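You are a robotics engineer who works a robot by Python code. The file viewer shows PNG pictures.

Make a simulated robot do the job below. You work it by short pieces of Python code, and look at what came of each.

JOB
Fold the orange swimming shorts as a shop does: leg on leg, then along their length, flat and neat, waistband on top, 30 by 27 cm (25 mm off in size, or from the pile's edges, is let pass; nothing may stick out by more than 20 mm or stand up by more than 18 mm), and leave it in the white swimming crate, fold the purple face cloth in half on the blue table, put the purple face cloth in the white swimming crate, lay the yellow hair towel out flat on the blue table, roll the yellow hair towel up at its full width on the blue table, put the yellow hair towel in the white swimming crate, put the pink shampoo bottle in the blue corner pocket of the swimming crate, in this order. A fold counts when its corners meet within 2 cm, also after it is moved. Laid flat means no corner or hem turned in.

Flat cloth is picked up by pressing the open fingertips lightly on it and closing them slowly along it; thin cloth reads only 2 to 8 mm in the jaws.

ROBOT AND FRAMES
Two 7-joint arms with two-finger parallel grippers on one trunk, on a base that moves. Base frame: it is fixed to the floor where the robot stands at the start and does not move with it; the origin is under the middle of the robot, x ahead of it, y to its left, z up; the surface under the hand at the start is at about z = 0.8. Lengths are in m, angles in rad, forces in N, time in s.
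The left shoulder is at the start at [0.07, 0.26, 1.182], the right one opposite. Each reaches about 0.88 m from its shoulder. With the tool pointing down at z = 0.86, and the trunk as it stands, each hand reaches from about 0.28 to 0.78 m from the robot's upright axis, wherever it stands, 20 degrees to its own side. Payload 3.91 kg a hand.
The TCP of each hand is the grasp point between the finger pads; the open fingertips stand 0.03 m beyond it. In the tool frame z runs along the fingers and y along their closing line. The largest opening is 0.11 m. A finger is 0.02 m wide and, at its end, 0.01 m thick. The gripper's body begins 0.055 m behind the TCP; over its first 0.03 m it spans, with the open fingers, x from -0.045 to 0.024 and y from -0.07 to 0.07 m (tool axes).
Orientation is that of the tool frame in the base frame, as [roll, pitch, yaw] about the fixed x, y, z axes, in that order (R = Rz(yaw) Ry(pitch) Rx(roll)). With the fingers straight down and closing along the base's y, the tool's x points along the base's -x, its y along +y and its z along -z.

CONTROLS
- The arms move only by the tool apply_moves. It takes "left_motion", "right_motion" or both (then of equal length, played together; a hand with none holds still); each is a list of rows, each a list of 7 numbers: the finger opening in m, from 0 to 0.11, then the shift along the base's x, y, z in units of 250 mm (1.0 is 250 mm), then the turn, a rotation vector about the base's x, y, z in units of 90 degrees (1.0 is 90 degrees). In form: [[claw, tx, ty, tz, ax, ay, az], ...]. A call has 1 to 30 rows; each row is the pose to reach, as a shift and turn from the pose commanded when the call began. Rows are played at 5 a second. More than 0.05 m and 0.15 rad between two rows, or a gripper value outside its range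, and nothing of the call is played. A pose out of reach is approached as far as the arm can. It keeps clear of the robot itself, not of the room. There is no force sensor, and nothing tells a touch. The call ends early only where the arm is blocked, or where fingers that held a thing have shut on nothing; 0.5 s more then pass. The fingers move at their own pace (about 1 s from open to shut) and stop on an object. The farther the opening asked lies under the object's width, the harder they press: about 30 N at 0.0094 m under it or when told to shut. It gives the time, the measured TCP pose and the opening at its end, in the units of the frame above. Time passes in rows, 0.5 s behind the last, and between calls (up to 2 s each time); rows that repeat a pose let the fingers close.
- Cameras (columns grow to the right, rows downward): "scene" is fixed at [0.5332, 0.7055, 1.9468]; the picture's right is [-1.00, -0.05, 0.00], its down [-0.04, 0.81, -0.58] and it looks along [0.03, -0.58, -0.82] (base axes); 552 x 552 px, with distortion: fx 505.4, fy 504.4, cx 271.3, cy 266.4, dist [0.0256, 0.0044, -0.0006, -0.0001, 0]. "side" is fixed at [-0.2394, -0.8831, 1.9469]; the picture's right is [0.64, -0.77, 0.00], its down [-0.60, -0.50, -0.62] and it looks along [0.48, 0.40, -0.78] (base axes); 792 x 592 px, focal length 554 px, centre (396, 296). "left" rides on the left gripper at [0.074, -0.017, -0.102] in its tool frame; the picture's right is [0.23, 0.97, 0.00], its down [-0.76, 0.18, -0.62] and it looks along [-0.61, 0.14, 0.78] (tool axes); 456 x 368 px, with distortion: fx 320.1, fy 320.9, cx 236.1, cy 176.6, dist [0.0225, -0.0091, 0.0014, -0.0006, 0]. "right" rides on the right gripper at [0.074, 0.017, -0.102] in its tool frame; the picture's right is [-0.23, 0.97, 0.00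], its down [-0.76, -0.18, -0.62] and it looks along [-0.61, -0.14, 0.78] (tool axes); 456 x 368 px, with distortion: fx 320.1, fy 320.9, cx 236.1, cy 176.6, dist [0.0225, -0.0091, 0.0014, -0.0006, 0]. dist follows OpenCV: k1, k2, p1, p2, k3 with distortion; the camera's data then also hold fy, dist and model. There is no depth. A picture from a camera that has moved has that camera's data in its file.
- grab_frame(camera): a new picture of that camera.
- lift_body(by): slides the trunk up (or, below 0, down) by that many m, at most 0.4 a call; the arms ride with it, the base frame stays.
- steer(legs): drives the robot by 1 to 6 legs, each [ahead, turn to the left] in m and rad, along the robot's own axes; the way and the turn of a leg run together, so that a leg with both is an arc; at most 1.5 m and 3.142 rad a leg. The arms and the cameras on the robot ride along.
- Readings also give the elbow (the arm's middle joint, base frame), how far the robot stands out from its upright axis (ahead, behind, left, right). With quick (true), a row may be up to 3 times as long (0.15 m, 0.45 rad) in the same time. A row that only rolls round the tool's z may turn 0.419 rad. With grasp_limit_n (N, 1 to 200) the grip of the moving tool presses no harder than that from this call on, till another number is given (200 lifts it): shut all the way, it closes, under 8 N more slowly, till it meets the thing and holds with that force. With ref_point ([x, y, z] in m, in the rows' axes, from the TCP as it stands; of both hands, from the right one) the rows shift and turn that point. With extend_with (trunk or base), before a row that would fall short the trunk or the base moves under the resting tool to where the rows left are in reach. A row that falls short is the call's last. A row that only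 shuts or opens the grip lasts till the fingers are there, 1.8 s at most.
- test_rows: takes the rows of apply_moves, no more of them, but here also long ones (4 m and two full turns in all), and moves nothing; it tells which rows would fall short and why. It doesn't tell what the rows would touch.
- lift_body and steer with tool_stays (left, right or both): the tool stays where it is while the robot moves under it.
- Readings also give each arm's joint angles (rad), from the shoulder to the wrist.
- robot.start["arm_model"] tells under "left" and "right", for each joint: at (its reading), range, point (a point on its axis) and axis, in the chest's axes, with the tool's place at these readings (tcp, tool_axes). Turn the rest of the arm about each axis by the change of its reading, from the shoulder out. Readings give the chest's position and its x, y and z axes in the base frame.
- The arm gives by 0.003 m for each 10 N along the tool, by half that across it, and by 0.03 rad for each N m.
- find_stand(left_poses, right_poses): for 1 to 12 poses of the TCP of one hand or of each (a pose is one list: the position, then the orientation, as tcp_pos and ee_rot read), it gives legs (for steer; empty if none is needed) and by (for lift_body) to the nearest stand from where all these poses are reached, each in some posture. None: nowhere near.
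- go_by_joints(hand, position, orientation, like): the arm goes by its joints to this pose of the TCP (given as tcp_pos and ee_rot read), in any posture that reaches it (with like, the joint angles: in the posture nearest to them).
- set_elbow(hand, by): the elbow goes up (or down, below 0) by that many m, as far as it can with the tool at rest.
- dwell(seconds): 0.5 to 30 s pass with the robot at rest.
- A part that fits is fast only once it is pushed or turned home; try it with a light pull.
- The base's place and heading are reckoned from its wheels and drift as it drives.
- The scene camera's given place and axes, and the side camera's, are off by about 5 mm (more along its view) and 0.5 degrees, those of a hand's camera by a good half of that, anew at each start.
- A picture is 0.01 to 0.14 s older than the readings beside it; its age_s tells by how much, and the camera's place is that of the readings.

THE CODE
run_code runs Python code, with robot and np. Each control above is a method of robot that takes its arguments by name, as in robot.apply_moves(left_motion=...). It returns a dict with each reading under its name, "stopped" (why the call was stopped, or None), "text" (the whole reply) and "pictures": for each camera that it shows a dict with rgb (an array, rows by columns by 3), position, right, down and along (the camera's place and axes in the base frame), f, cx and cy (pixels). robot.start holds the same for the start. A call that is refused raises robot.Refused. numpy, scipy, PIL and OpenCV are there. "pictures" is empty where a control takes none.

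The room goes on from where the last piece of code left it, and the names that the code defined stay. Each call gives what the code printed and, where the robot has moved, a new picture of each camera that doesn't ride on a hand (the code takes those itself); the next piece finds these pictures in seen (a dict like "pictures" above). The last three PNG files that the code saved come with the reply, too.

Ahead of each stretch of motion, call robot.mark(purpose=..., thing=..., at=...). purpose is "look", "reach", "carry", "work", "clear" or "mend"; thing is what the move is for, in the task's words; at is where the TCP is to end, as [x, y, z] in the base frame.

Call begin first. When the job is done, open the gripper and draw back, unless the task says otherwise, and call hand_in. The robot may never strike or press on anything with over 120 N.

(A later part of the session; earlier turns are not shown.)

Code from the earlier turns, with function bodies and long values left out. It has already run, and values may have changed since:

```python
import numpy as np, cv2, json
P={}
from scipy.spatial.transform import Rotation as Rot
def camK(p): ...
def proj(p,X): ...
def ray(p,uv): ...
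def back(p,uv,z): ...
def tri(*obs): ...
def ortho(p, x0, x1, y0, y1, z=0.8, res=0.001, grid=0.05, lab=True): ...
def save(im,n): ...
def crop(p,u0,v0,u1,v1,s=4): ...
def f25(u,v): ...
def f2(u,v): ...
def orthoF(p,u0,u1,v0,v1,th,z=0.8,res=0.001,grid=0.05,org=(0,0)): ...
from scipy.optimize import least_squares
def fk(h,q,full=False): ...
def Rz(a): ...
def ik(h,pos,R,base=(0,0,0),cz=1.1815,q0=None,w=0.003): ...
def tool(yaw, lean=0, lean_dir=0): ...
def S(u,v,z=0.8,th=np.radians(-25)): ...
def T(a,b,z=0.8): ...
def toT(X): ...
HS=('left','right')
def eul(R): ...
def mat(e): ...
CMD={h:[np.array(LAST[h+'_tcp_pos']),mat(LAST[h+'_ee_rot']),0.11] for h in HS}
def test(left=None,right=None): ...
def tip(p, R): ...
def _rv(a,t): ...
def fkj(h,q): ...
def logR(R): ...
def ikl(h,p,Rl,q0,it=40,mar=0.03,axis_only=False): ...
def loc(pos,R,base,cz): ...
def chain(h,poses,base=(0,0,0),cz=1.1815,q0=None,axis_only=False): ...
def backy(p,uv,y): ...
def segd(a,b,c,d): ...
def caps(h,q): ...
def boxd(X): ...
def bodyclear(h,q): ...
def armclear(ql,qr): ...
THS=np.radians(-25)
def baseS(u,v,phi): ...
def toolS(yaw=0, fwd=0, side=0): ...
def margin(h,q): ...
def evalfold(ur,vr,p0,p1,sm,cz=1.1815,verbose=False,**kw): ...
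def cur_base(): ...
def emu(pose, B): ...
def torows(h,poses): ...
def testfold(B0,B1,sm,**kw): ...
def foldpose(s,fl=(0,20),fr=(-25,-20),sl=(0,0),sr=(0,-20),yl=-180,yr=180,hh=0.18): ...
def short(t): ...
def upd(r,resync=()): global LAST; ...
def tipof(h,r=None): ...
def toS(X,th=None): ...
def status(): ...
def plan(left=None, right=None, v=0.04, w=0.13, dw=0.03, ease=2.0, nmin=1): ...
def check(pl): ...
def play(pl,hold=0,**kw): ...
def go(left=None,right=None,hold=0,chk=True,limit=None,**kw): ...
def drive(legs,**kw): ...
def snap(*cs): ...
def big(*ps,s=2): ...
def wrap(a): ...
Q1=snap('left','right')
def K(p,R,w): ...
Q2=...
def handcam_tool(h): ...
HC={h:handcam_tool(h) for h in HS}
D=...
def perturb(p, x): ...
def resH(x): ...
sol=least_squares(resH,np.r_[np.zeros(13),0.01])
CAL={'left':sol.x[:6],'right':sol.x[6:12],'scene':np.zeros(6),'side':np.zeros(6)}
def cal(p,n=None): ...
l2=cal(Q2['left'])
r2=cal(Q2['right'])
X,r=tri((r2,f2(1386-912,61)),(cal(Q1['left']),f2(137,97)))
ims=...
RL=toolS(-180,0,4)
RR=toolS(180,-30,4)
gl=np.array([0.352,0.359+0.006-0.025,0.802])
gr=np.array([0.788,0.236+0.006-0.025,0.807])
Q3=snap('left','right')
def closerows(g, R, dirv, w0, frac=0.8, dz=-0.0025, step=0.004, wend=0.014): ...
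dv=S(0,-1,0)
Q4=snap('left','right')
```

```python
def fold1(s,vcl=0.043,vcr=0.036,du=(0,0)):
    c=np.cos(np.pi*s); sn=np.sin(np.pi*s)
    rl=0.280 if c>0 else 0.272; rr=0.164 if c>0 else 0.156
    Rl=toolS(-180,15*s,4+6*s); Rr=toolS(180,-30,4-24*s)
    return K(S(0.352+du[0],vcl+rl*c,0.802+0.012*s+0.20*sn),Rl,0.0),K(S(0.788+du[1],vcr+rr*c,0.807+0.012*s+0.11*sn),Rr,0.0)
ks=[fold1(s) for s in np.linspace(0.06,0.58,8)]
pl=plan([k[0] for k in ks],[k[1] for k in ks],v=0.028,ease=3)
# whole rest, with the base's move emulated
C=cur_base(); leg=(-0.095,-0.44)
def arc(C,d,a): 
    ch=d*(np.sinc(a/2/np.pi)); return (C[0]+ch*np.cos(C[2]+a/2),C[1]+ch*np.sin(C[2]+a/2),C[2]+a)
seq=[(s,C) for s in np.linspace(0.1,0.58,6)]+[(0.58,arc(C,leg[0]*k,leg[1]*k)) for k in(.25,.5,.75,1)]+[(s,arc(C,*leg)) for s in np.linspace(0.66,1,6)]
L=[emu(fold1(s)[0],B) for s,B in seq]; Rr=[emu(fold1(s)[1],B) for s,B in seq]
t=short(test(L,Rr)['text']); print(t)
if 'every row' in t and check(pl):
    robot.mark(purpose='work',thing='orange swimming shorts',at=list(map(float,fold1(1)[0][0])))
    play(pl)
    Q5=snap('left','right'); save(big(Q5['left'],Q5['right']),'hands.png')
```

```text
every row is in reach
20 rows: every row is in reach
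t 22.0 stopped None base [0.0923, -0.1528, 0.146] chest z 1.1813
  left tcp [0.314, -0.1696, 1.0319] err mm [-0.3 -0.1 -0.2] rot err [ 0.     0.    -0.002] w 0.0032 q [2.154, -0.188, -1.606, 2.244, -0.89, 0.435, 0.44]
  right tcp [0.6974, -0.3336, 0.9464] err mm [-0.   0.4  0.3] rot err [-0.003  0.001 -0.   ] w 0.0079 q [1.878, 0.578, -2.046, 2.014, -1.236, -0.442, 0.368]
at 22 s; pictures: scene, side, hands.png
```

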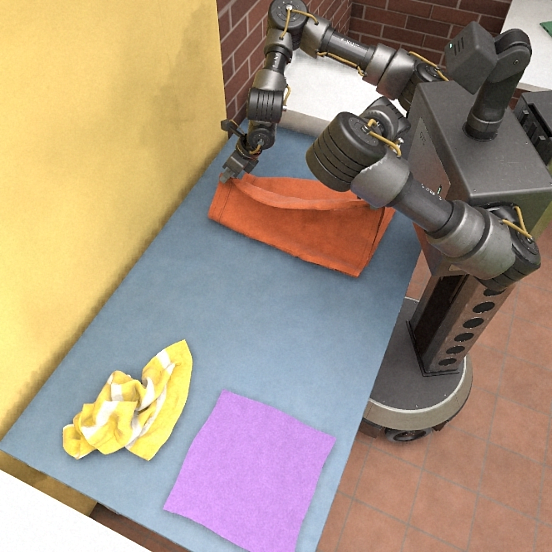

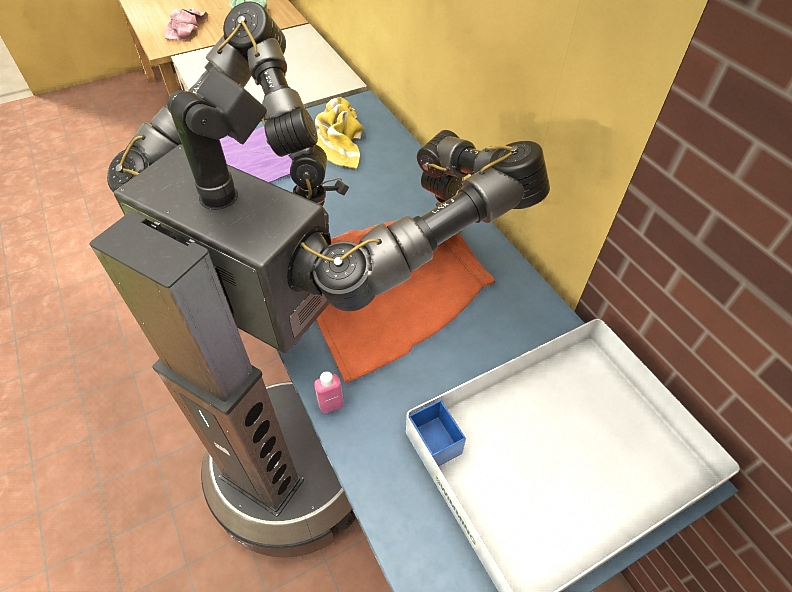

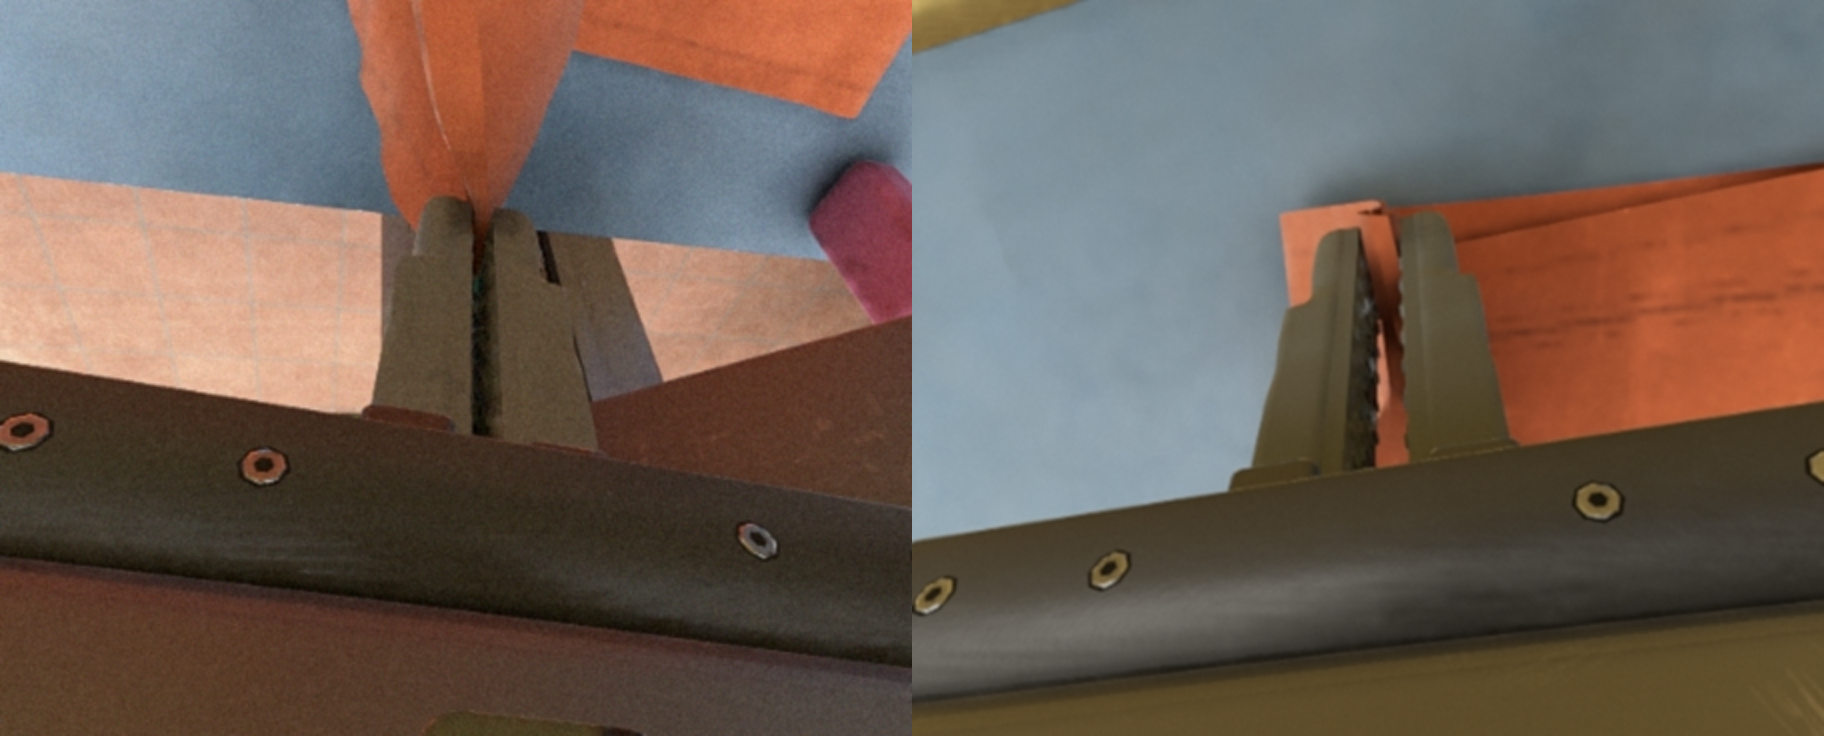

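```python
save(crop(seen['scene'],190,140,420,300,6),'c1.png')
save(big(Q5['left'],s=3),'c2.png')
l5=cal(Q5['left']); r5=cal(Q5['right'])
print('hem R corner',toS(back(l5,f2(853,118),0.803)))
print('hem edge',toS(back(l5,f2(575,50),0.803)),'side',toS(back(l5,f2(905,38),0.803)))
```

```text
hem R corner [ 0.321 -0.274  0.803]
hem edge [ 0.325 -0.104  0.803] side [ 0.365 -0.271  0.803]
at 22 s; pictures: c1.png, c2.png
```

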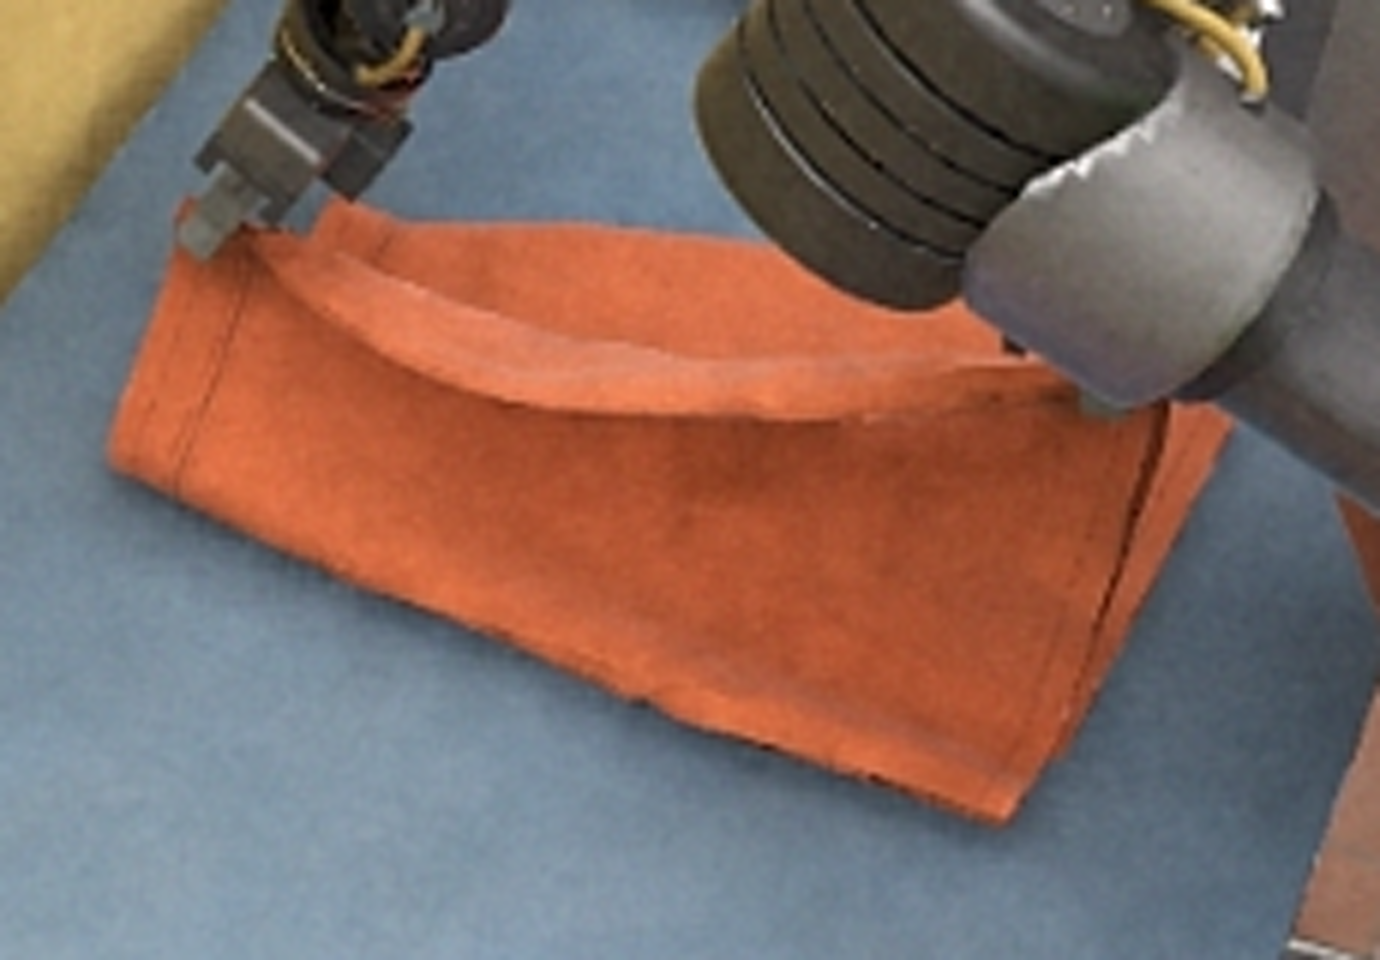

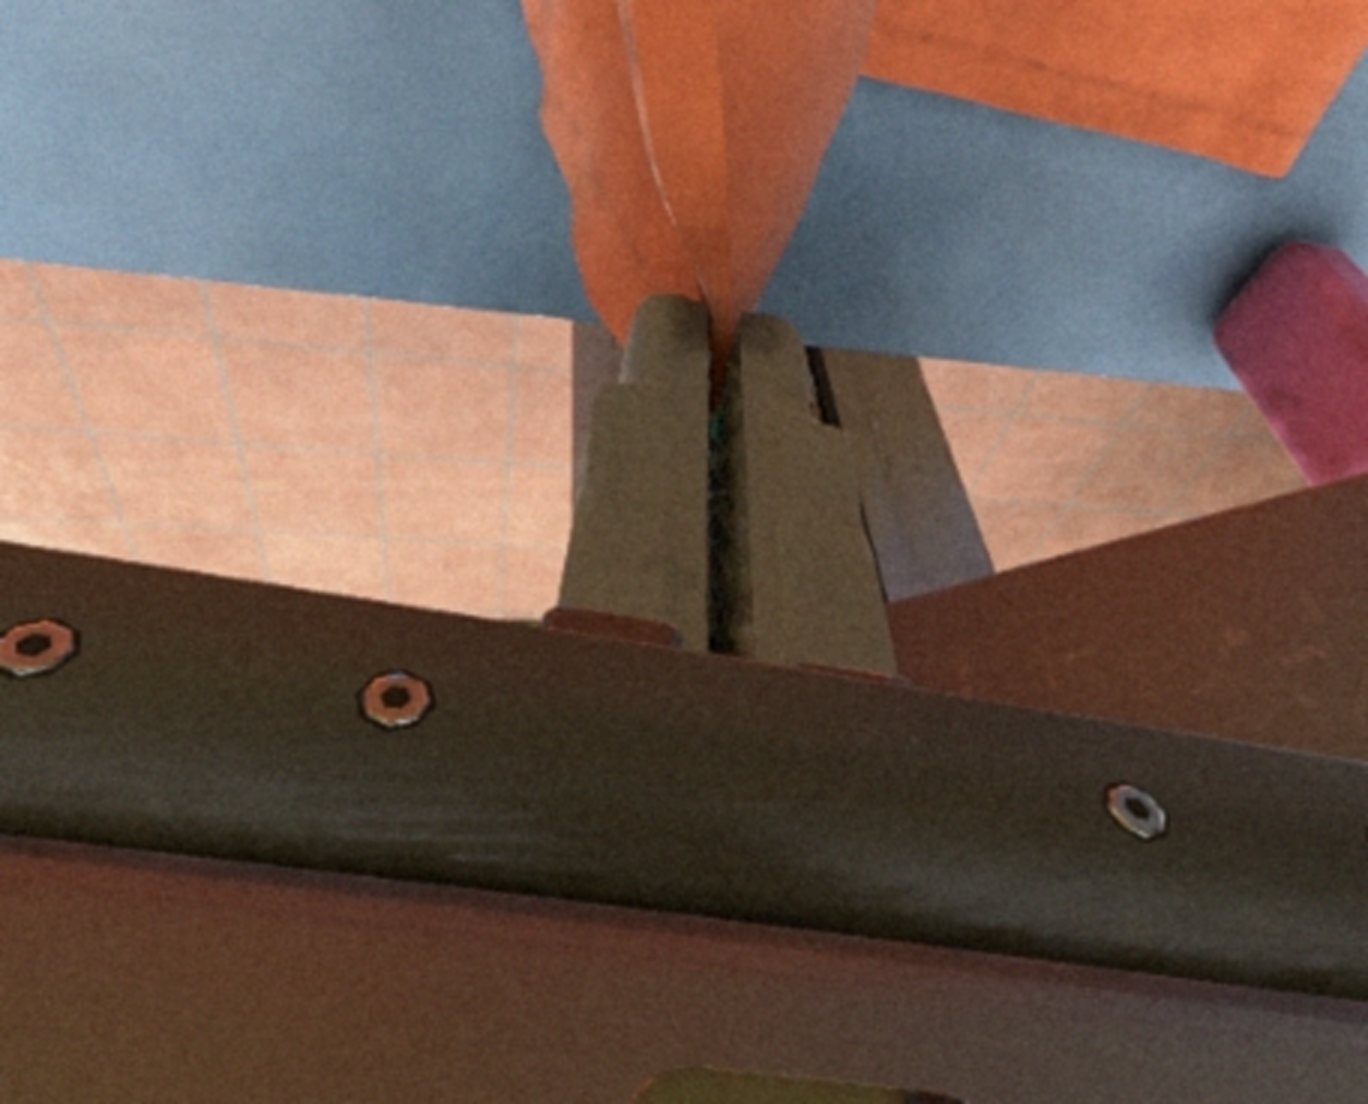

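```python
robot.mark(purpose='work',thing='orange swimming shorts',at=list(map(float,fold1(1)[0][0])))
before={h:[CMD[h][0].copy(),CMD[h][1].copy()] for h in HS}
r=drive([leg],tool_stays='both')
for h in HS: print(h,(CMD[h][0]-before[h][0])*1000,logR(CMD[h][1]@before[h][1].T))
Q6=snap('left','right'); save(big(Q6['left'],Q6['right']),'hands.png')
```

```text
t 26.8 stopped None base [0.0006, -0.1445, -0.3] chest z 1.1818
  left tcp [0.3145, -0.1692, 1.0322] err mm [0. 0. 0.] rot err [0. 0. 0.] w 0.0032 q [2.115, 0.251, -1.765, 2.377, -0.948, 0.401, 0.511]
  right tcp [0.6969, -0.3341, 0.9466] err mm [0. 0. 0.] rot err [0. 0. 0.] w 0.0079 q [1.724, -0.14, -2.012, 0.925, -0.951, -0.042, -0.323]
left [0.166 0.258 0.121] [-0.002  0.001 -0.003]
right [-0.514 -0.104  0.504] [ 0.003  0.003 -0.003]
at 27 s; pictures: scene, side, hands.png
```

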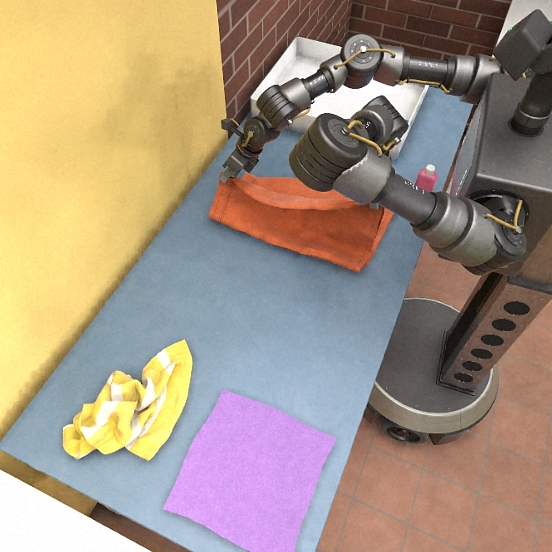

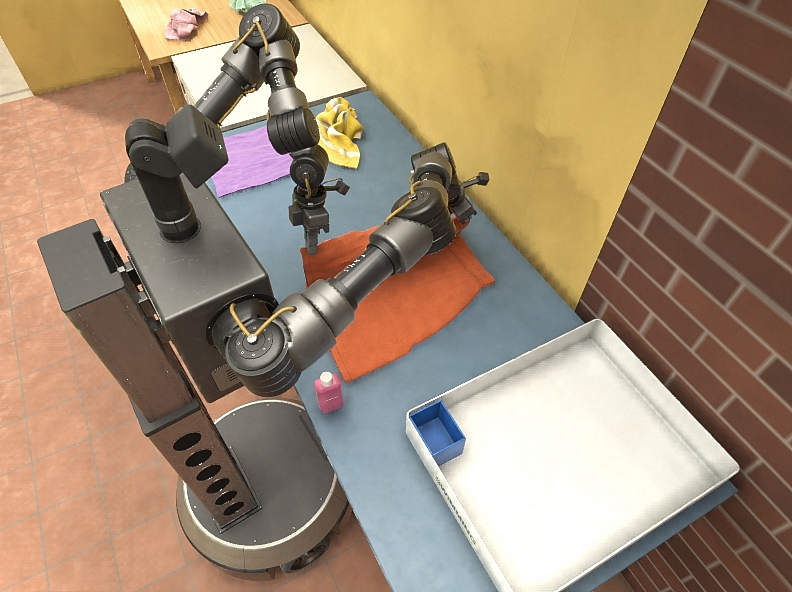

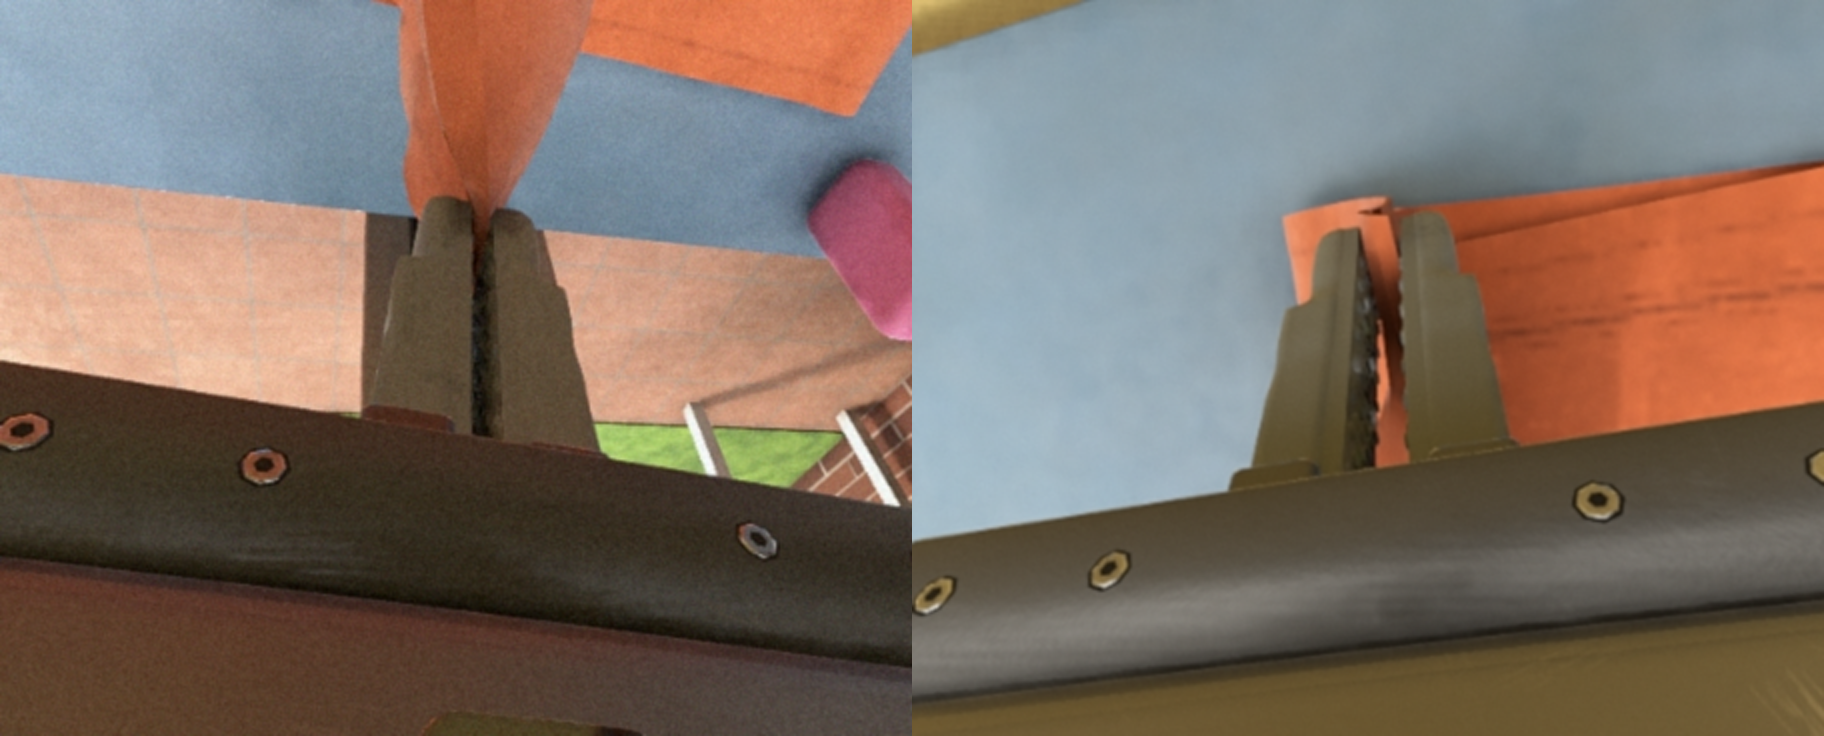

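```python
l6=cal(Q6['left'])
print('hem R corner',toS(back(l6,f2(852,116),0.803)))
print('bottle foot',toS(back(l6,[f2(808,215),f2(850,163),f2(880,162),f2(911,180)],0.803)))
BOT=S(0.277,-0.303)
def hand_pts(h,p,R,w):
    sg=-1 if h=='left' else 1
    g=lambda xs,ys,zs:np.array([[x,y,z] for x in xs for y in ys for z in zs])
    X=np.vstack([g(np.linspace(-0.045,0.024,4),np.linspace(-0.07,0.07,9),(-0.055,-0.085)),g(np.linspace(-0.055,0.04,4),np.linspace(-0.07,0.07,9),(-0.1,-0.13)),
        g((-0.01,0.01),(-w/2-0.01,-w/2,w/2,w/2+0.01),(0.03,0.015)),g((-0.012,0.012),(-w/2-0.02,w/2+0.02),(0,-0.03,-0.05)),g((0.054,0.094),(sg*0.017-0.02,sg*0.017+0.02),(-0.082,-0.122))])
    return p+X@R.T
def botclear(h,p,R,w):
    X=hand_pts(h,p,R,w); d=np.linalg.norm(X[:,:2]-BOT[:2],axis=1)
    body=np.hypot(np.maximum(0,d-0.032),np.maximum(0,X[:,2]-0.91)); cap=np.hypot(np.maximum(0,d-0.015),np.maximum(0,X[:,2]-0.93))
    return min(body.min(),cap.min())
def fold1b(s,sl=0,sr=-30):
    c=np.cos(np.pi*s); sn=np.sin(np.pi*s); k=(s-0.58)/0.42
    Rl=toolS(-180,8.7+(22-8.7)*k,7.5+(sl-7.5)*k); Rr=toolS(180,-30+5*k,-10+(sr+10)*k)
    return K(S(0.352-0.003*k,0.043+(0.272+0.008*k)*c,0.802+0.012*s+0.20*sn),Rl,0.0),K(S(0.788,0.036+(0.156+0.002*k)*c,0.807+0.012*s+0.11*sn),Rr,0.0)
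for sl,sr in [(8,-30),(0,-30),(-10,-40)]:
    ks=[fold1b(s,sl,sr) for s in np.linspace(0.65,1,6)]
    Rl=ks[-1][0][1]; Rr_=ks[-1][1][1]
    ext=[(K(S(0.352,-0.30,0.816),Rl,0.02),K(S(0.788,-0.19,0.822),Rr_,0.02))]
    print(sl,sr,[round(botclear('left',*k[0]),3) for k in ks+ext]); check(plan([k[0] for k in ks+ext],[k[1] for k in ks+ext]))
```

```text
hem R corner [ 0.322 -0.274  0.803]
bottle foot [[ 0.256 -0.293  0.803]
 [ 0.295 -0.294  0.803]
 [ 0.299 -0.313  0.803]
 [ 0.291 -0.343  0.803]]
8 -30 [np.float64(0.206), np.float64(0.153), np.float64(0.106), np.float64(0.074), np.float64(0.058), np.float64(0.035), np.float64(0.034)]
12 rows: left hand would fall short: row 11, 12 (row 11: joint 2, 5 at its end ; short by 0.019 m and 0.0 rad; no clear posture reaches the last pose from here; it does with the tool turned by [-0.227, -0.105, 0.087] rad about the base axes)
0 -30 [np.float64(0.206), np.float64(0.153), np.float64(0.106), np.float64(0.074), np.float64(0.05), np.float64(0.03), np.float64(0.033)]
12 rows: left hand would fall short: row 10, 11, 12 (row 10: joint 2, 5 at its end ; short by 0.034 m and 0.017 rad; no clear posture reaches the last pose from here; it does with the tool turned by [-0.227, 0.105, 0.105] rad about the base axes)
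-10 -40 [np.float64(0.206), np.float64(0.152), np.float64(0.105), np.float64(0.071), np.float64(0.041), np.float64(0.026), np.float64(0.033)]
12 rows: left hand would fall short: row 8, 9, 10, 11, 12 (row 8: joint 2, 5 at its end ; short by 0.04 m and 0.052 rad; no clear posture reaches the last pose from here; it does with the tool turned by [-0.436, 0.209, 0.192] rad about the base axes)
at 27 s; pictures: scene, side
```

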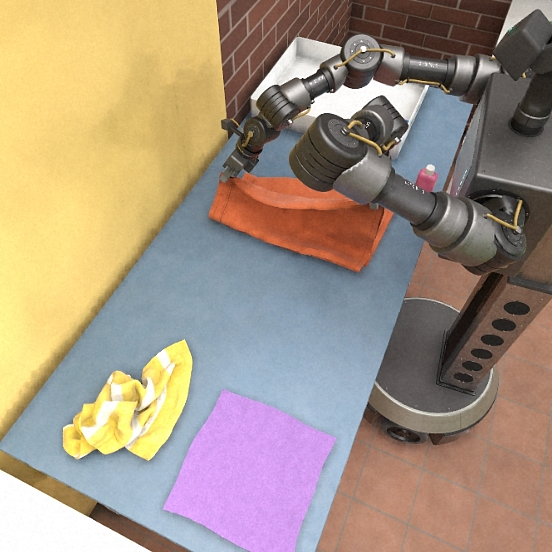

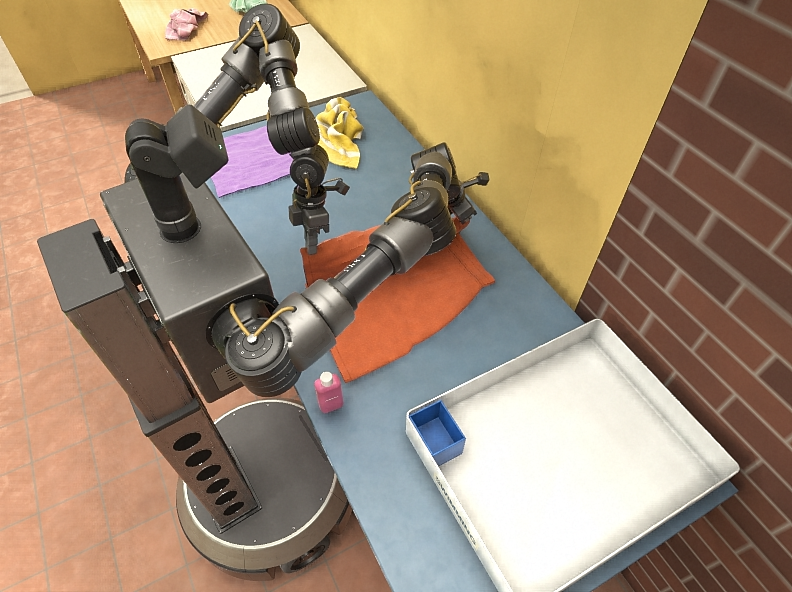

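```python
ks=[fold1b(s,9,-35) for s in np.linspace(0.65,1,6)]
robot.mark(purpose='work',thing='orange swimming shorts',at=list(map(float,ks[-1][0][0])))
go([k[0] for k in ks],[k[1] for k in ks],v=0.025,ease=3)
Q7=snap('left','right','scene','side'); save(big(Q7['left'],Q7['right']),'hands.png')
ims=[orthoF(Q7[c],0.25,0.9,-0.35,0.15,THS,z=0.808,res=0.0007) for c in ['scene','side']]
save(np.hstack(ims),'o1.png')
```

```text
16 rows: every row is in reach
t 30.6 stopped None base [0.0005, -0.1445, -0.3] chest z 1.184
  left tcp [0.2284, -0.3625, 0.842] err mm [0.2 0.2 0.5] rot err [-0.     0.002 -0.001] w 0.0032 q [1.649, -0.363, -2.026, 1.634, -0.81, 0.361, 0.365]
  right tcp [0.6459, -0.4545, 0.8412] err mm [-0.   0.3 -0.1] rot err [-0.003 -0.003  0.001] w 0.0081 q [1.47, 0.396, -1.962, 1.225, -0.4, 0.056, -0.672]
at 31 s; pictures: scene, side, hands.png, o1.png
```

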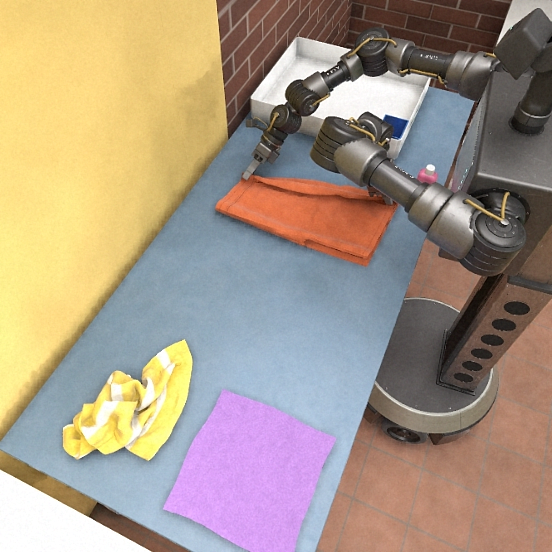

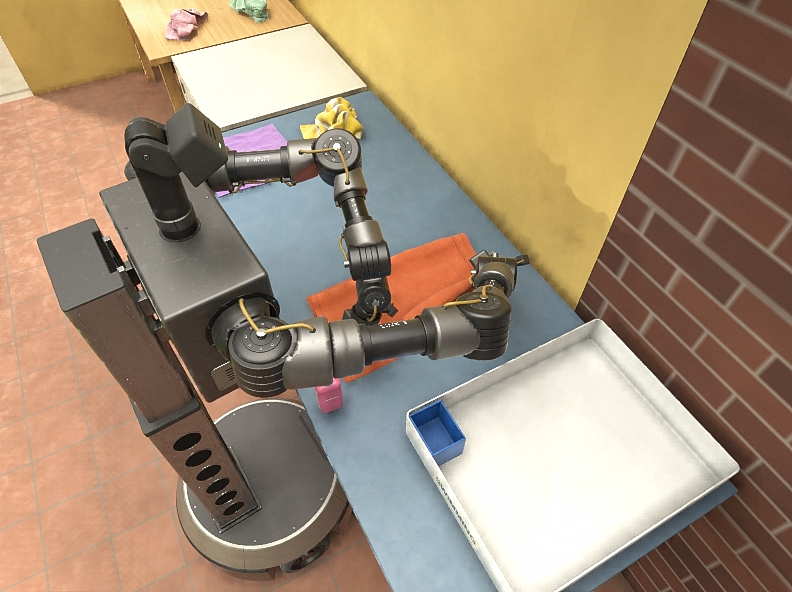

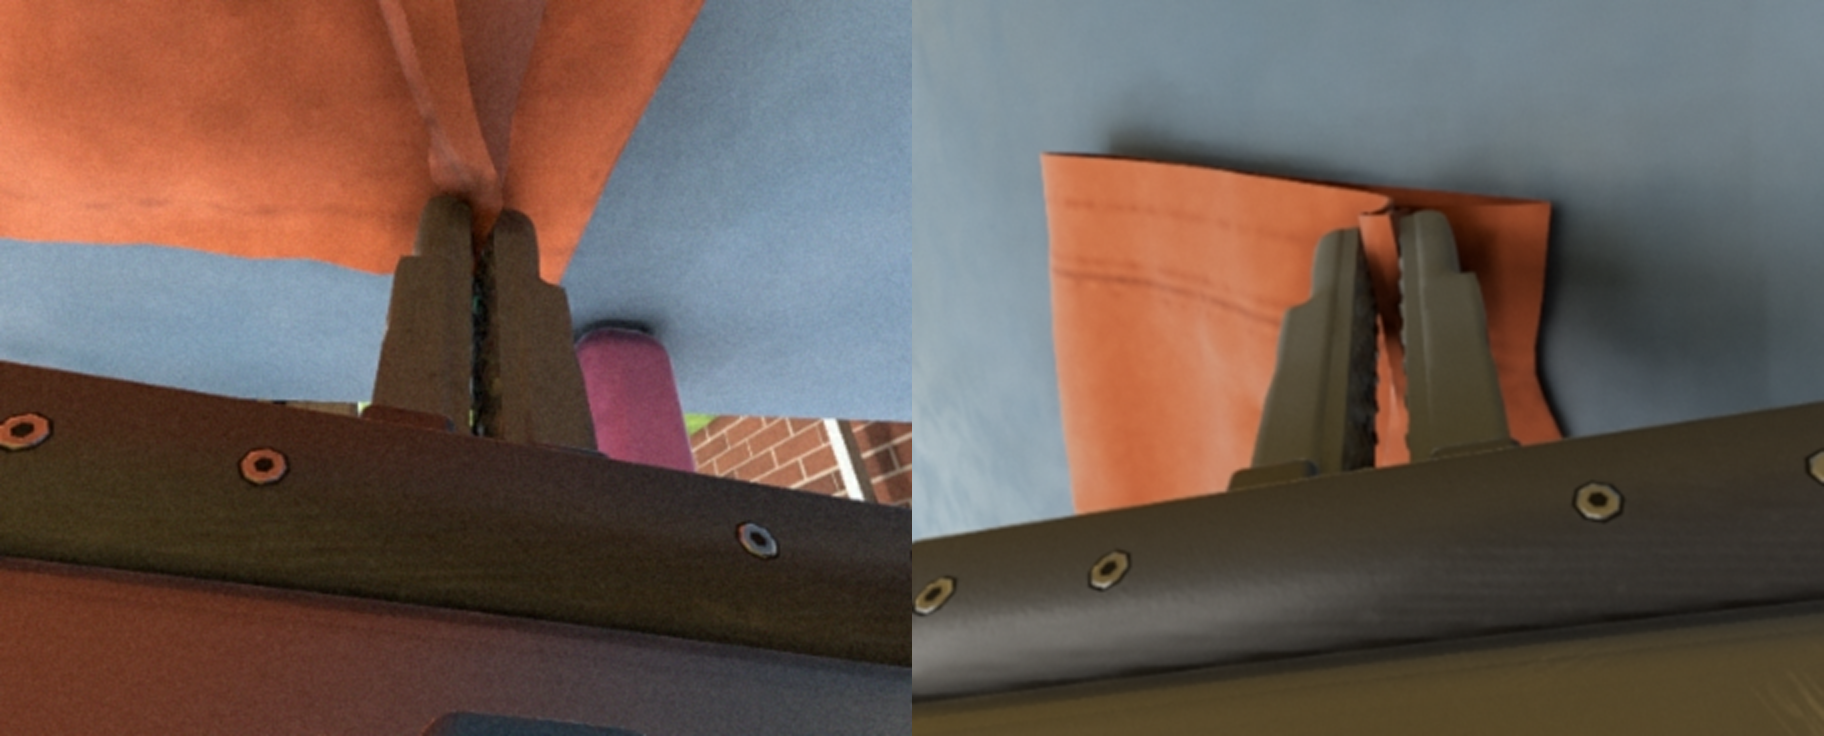

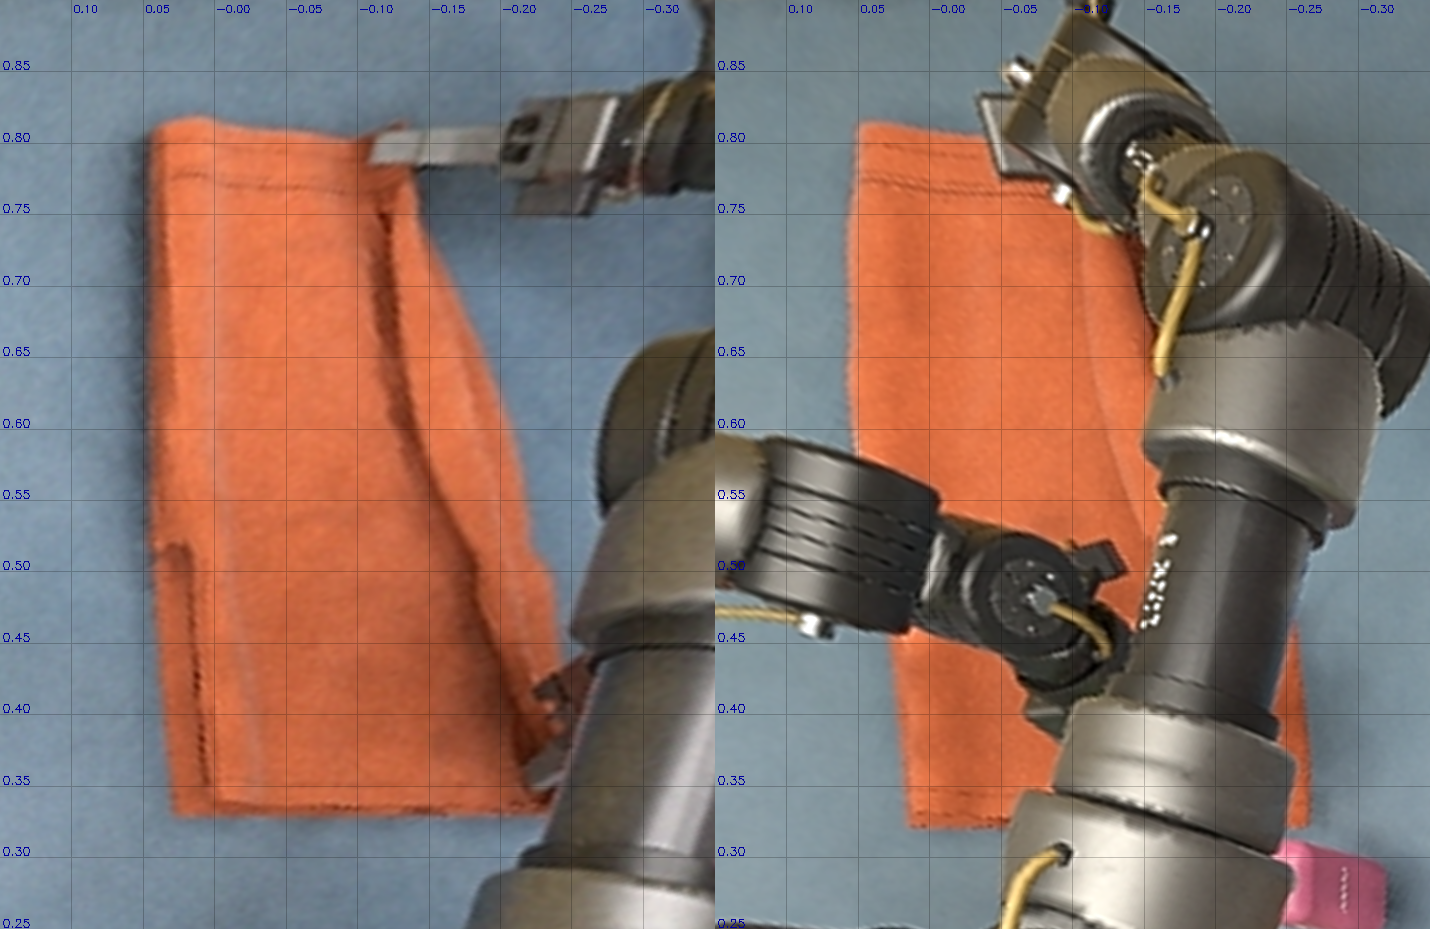

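```python
L=[K(S(0.349,-0.240,0.816),toolS(-180,22,11),0.02),K(S(0.349,-0.265,0.819),toolS(-180,22,18),0.022),K(S(0.352,-0.295,0.823),toolS(-180,22,27),0.022),K(S(0.375,-0.295,0.875),toolS(-180,22,27),0.022)]
Rr=[K(S(0.788,-0.124,0.823),toolS(180,-25,-30),0.02),K(S(0.788,-0.15,0.820),toolS(180,-25,-15),0.022),K(S(0.788,-0.19,0.818),toolS(180,-25,-5),0.022),K(S(0.78,-0.20,0.87),toolS(180,-25,-5),0.022)]
pl=plan(L,Rr,v=0.014,w=0.1,dw=0.01,ease=1.5)
print([round(float(botclear('left',*k)),3) for k in pl['left']])
if check(pl):
    robot.mark(purpose='clear',thing='orange swimming shorts',at=list(map(float,L[-1][0])))
    play(pl)
    Q8=snap('left','right','scene','side'); save(big(Q8['left'],Q8['right']),'hands.png')
    ims=[orthoF(Q8[c],0.25,0.9,-0.35,0.15,THS,z=0.808,res=0.0007) for c in ['scene','side']]
    save(np.hstack(ims),'o1.png')
```

```text
[0.036, 0.037, 0.038, 0.039, 0.037, 0.035, 0.034, 0.034, 0.038, 0.043, 0.049, 0.055, 0.057]
13 rows: every row is in reach
t 33.5 stopped None base [0.0005, -0.1445, -0.3] chest z 1.1816
  left tcp [0.2307, -0.4182, 0.9003] err mm [ 0.7 -0.5  0.5] rot err [ 0.004  0.    -0.   ] w 0.0203 q [1.634, -0.246, -1.869, 1.667, -0.698, 0.269, 0.377]
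  right tcp [0.6095, -0.5082, 0.8975] err mm [-0.3 -0.3  0.4] rot err [0.002 0.001 0.004] w 0.0206 q [1.724, 0.304, -2.056, 1.363, -0.932, -0.145, -0.372]
at 34 s; pictures: scene, side, hands.png, o1.png
```

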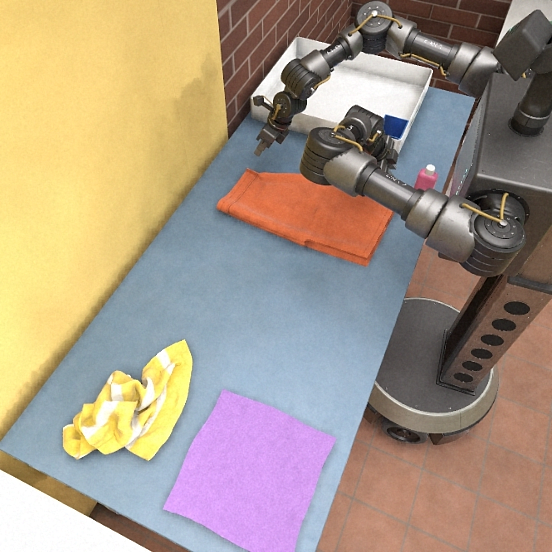

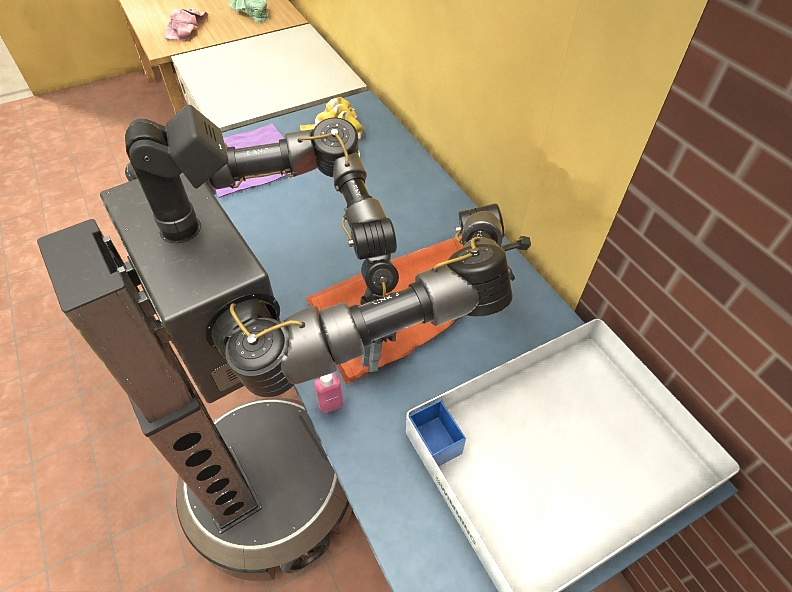

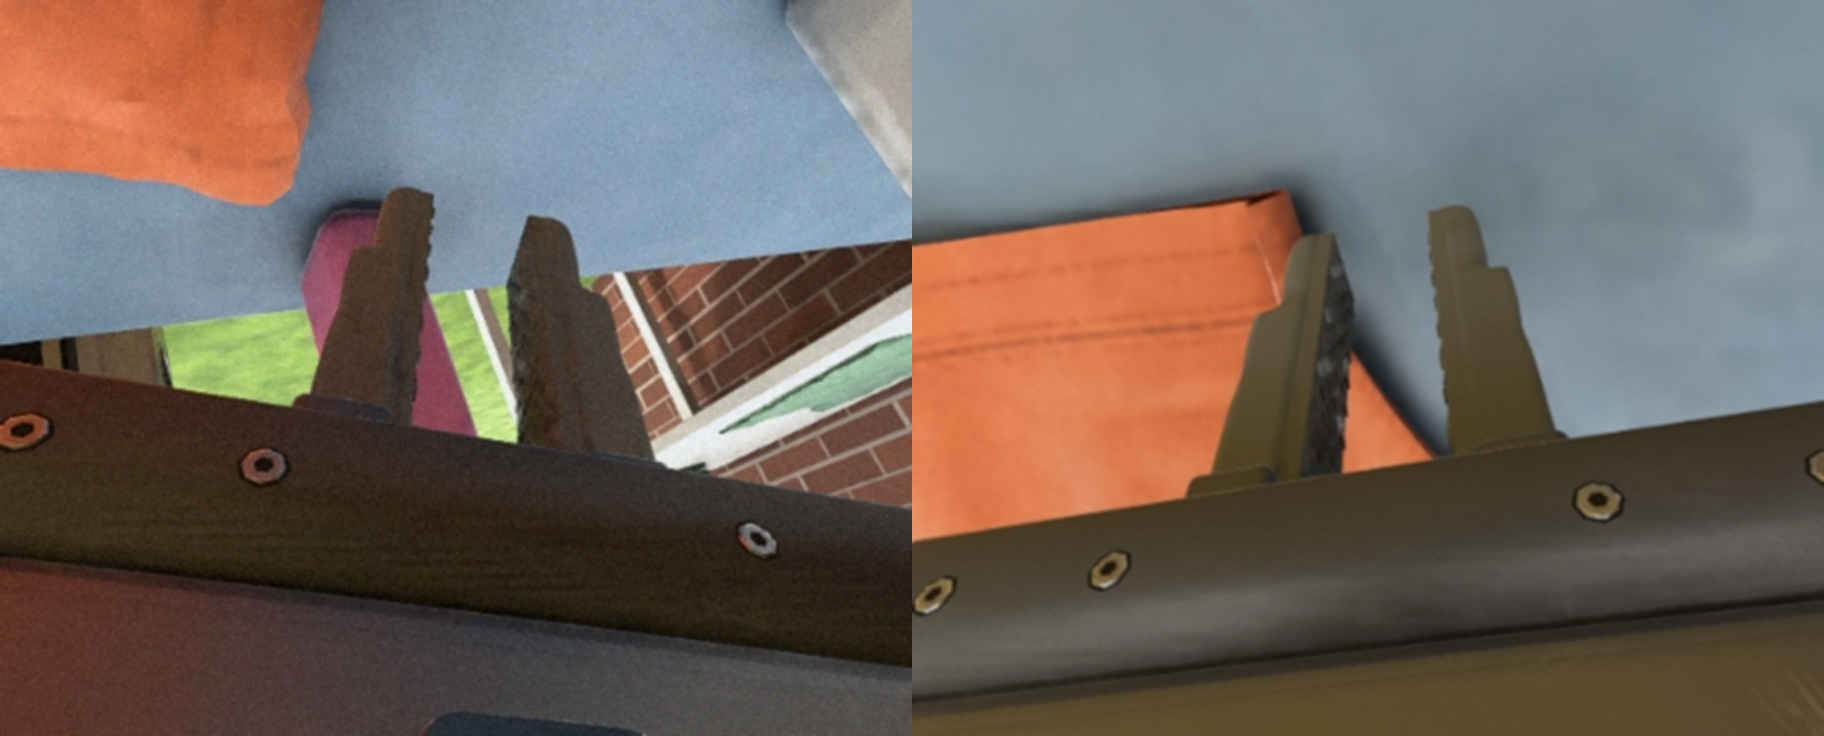

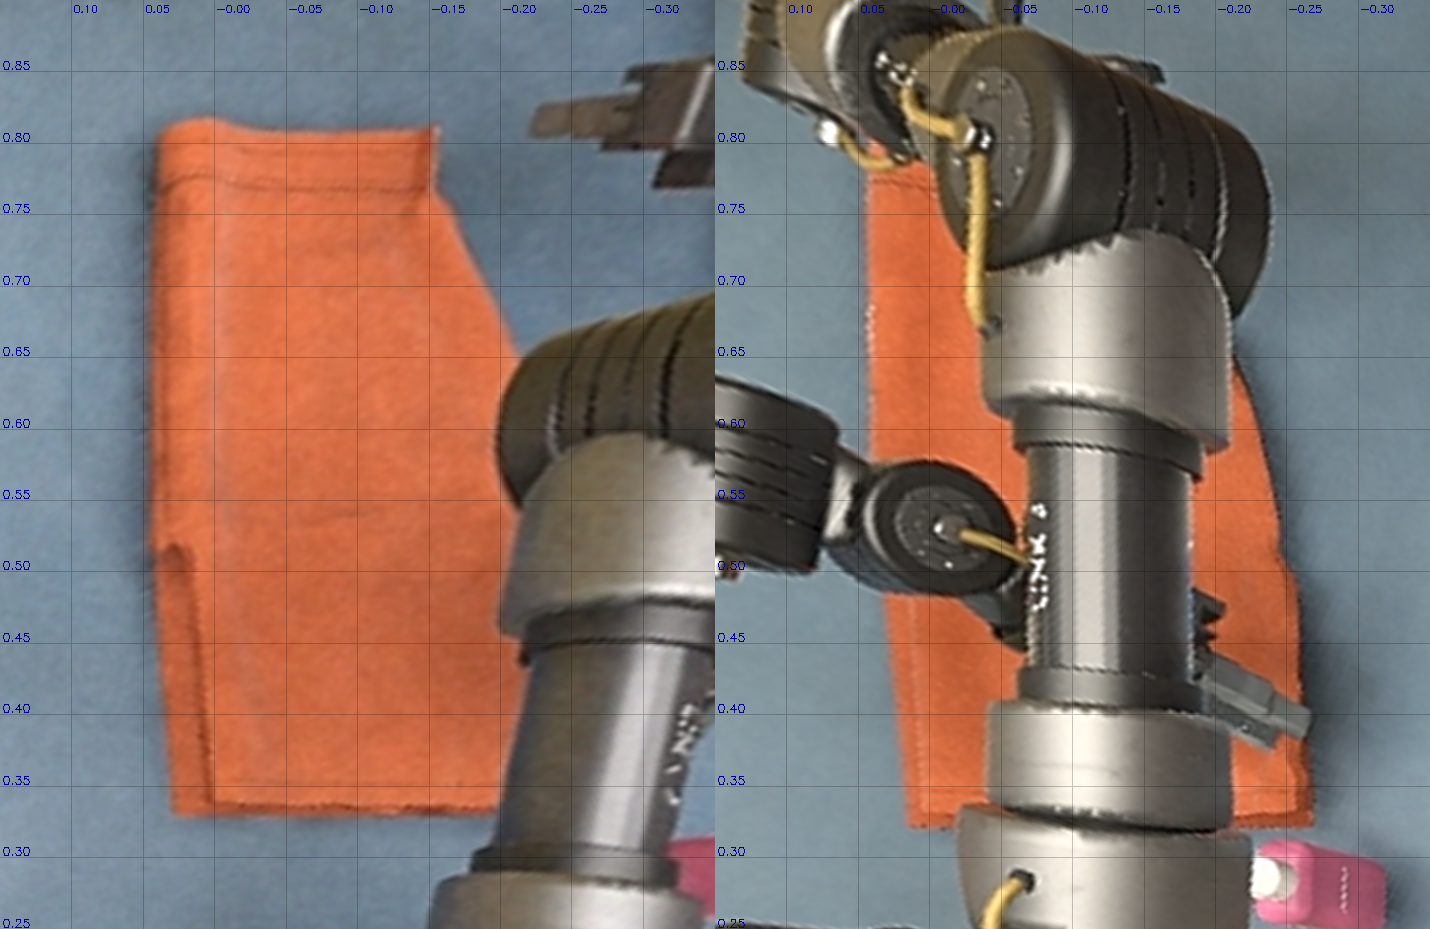

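```python
L=[K(S(0.43,-0.17,0.91),toolS(-210,14,16),0.05),K(S(0.52,-0.04,0.925),toolS(-245,5,6),0.09),K(S(0.587,0.0,0.91),toolS(-270,0,0),0.11)]
Rr=[K(S(0.75,-0.21,0.90),toolS(150,-18,-5),0.05),K(S(0.67,-0.205,0.915),toolS(115,-8,-3),0.09),K(S(0.587,-0.20,0.91),toolS(90,0,0),0.11)]
pl=plan(L,Rr)
ql=chain('left',pl['left'],cur_base()); qr=chain('right',pl['right'],cur_base())
print([round(float(armclear(a[0],b[0])),3) for a,b in zip(ql,qr)])
if check(pl):
    robot.mark(purpose='reach',thing='orange swimming shorts',at=list(map(float,L[-1][0])))
    play(pl)
    Q9=snap('left','right','scene','side'); save(big(Q9['left'],Q9['right']),'hands.png')
    ims=[orthoF(Q9[c],0.25,0.9,-0.35,0.15,THS,z=0.808,res=0.0007) for c in ['scene','side']]
    save(np.hstack(ims),'o1.png')
    save(crop(Q9['side'],290,220,510,400,7),'c1.png')
```

```text
[0.114, 0.115, 0.116, 0.117, 0.117, 0.12, 0.118, 0.117, 0.116, 0.116, 0.114, 0.106, 0.097, 0.092, 0.09, 0.09]
16 rows: every row is in reach
t 37.2 stopped None base [0.0005, -0.1445, -0.3] chest z 1.1822
  left tcp [0.5325, -0.2484, 0.94] err mm [ 0.5 -0.3 -0. ] rot err [ 0.001  0.001 -0.002] w 0.1092 q [2.0, 0.002, -2.253, 1.583, -0.885, 0.424, -1.703]
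  right tcp [0.4474, -0.4296, 0.9401] err mm [-0.1 -0.3  0.1] rot err [-0.001 -0.001  0.002] w 0.1083 q [1.88, 0.316, -1.988, 1.806, -1.196, 0.211, 1.606]
at 37 s; pictures: scene, side, hands.png, o1.png, c1.png
```

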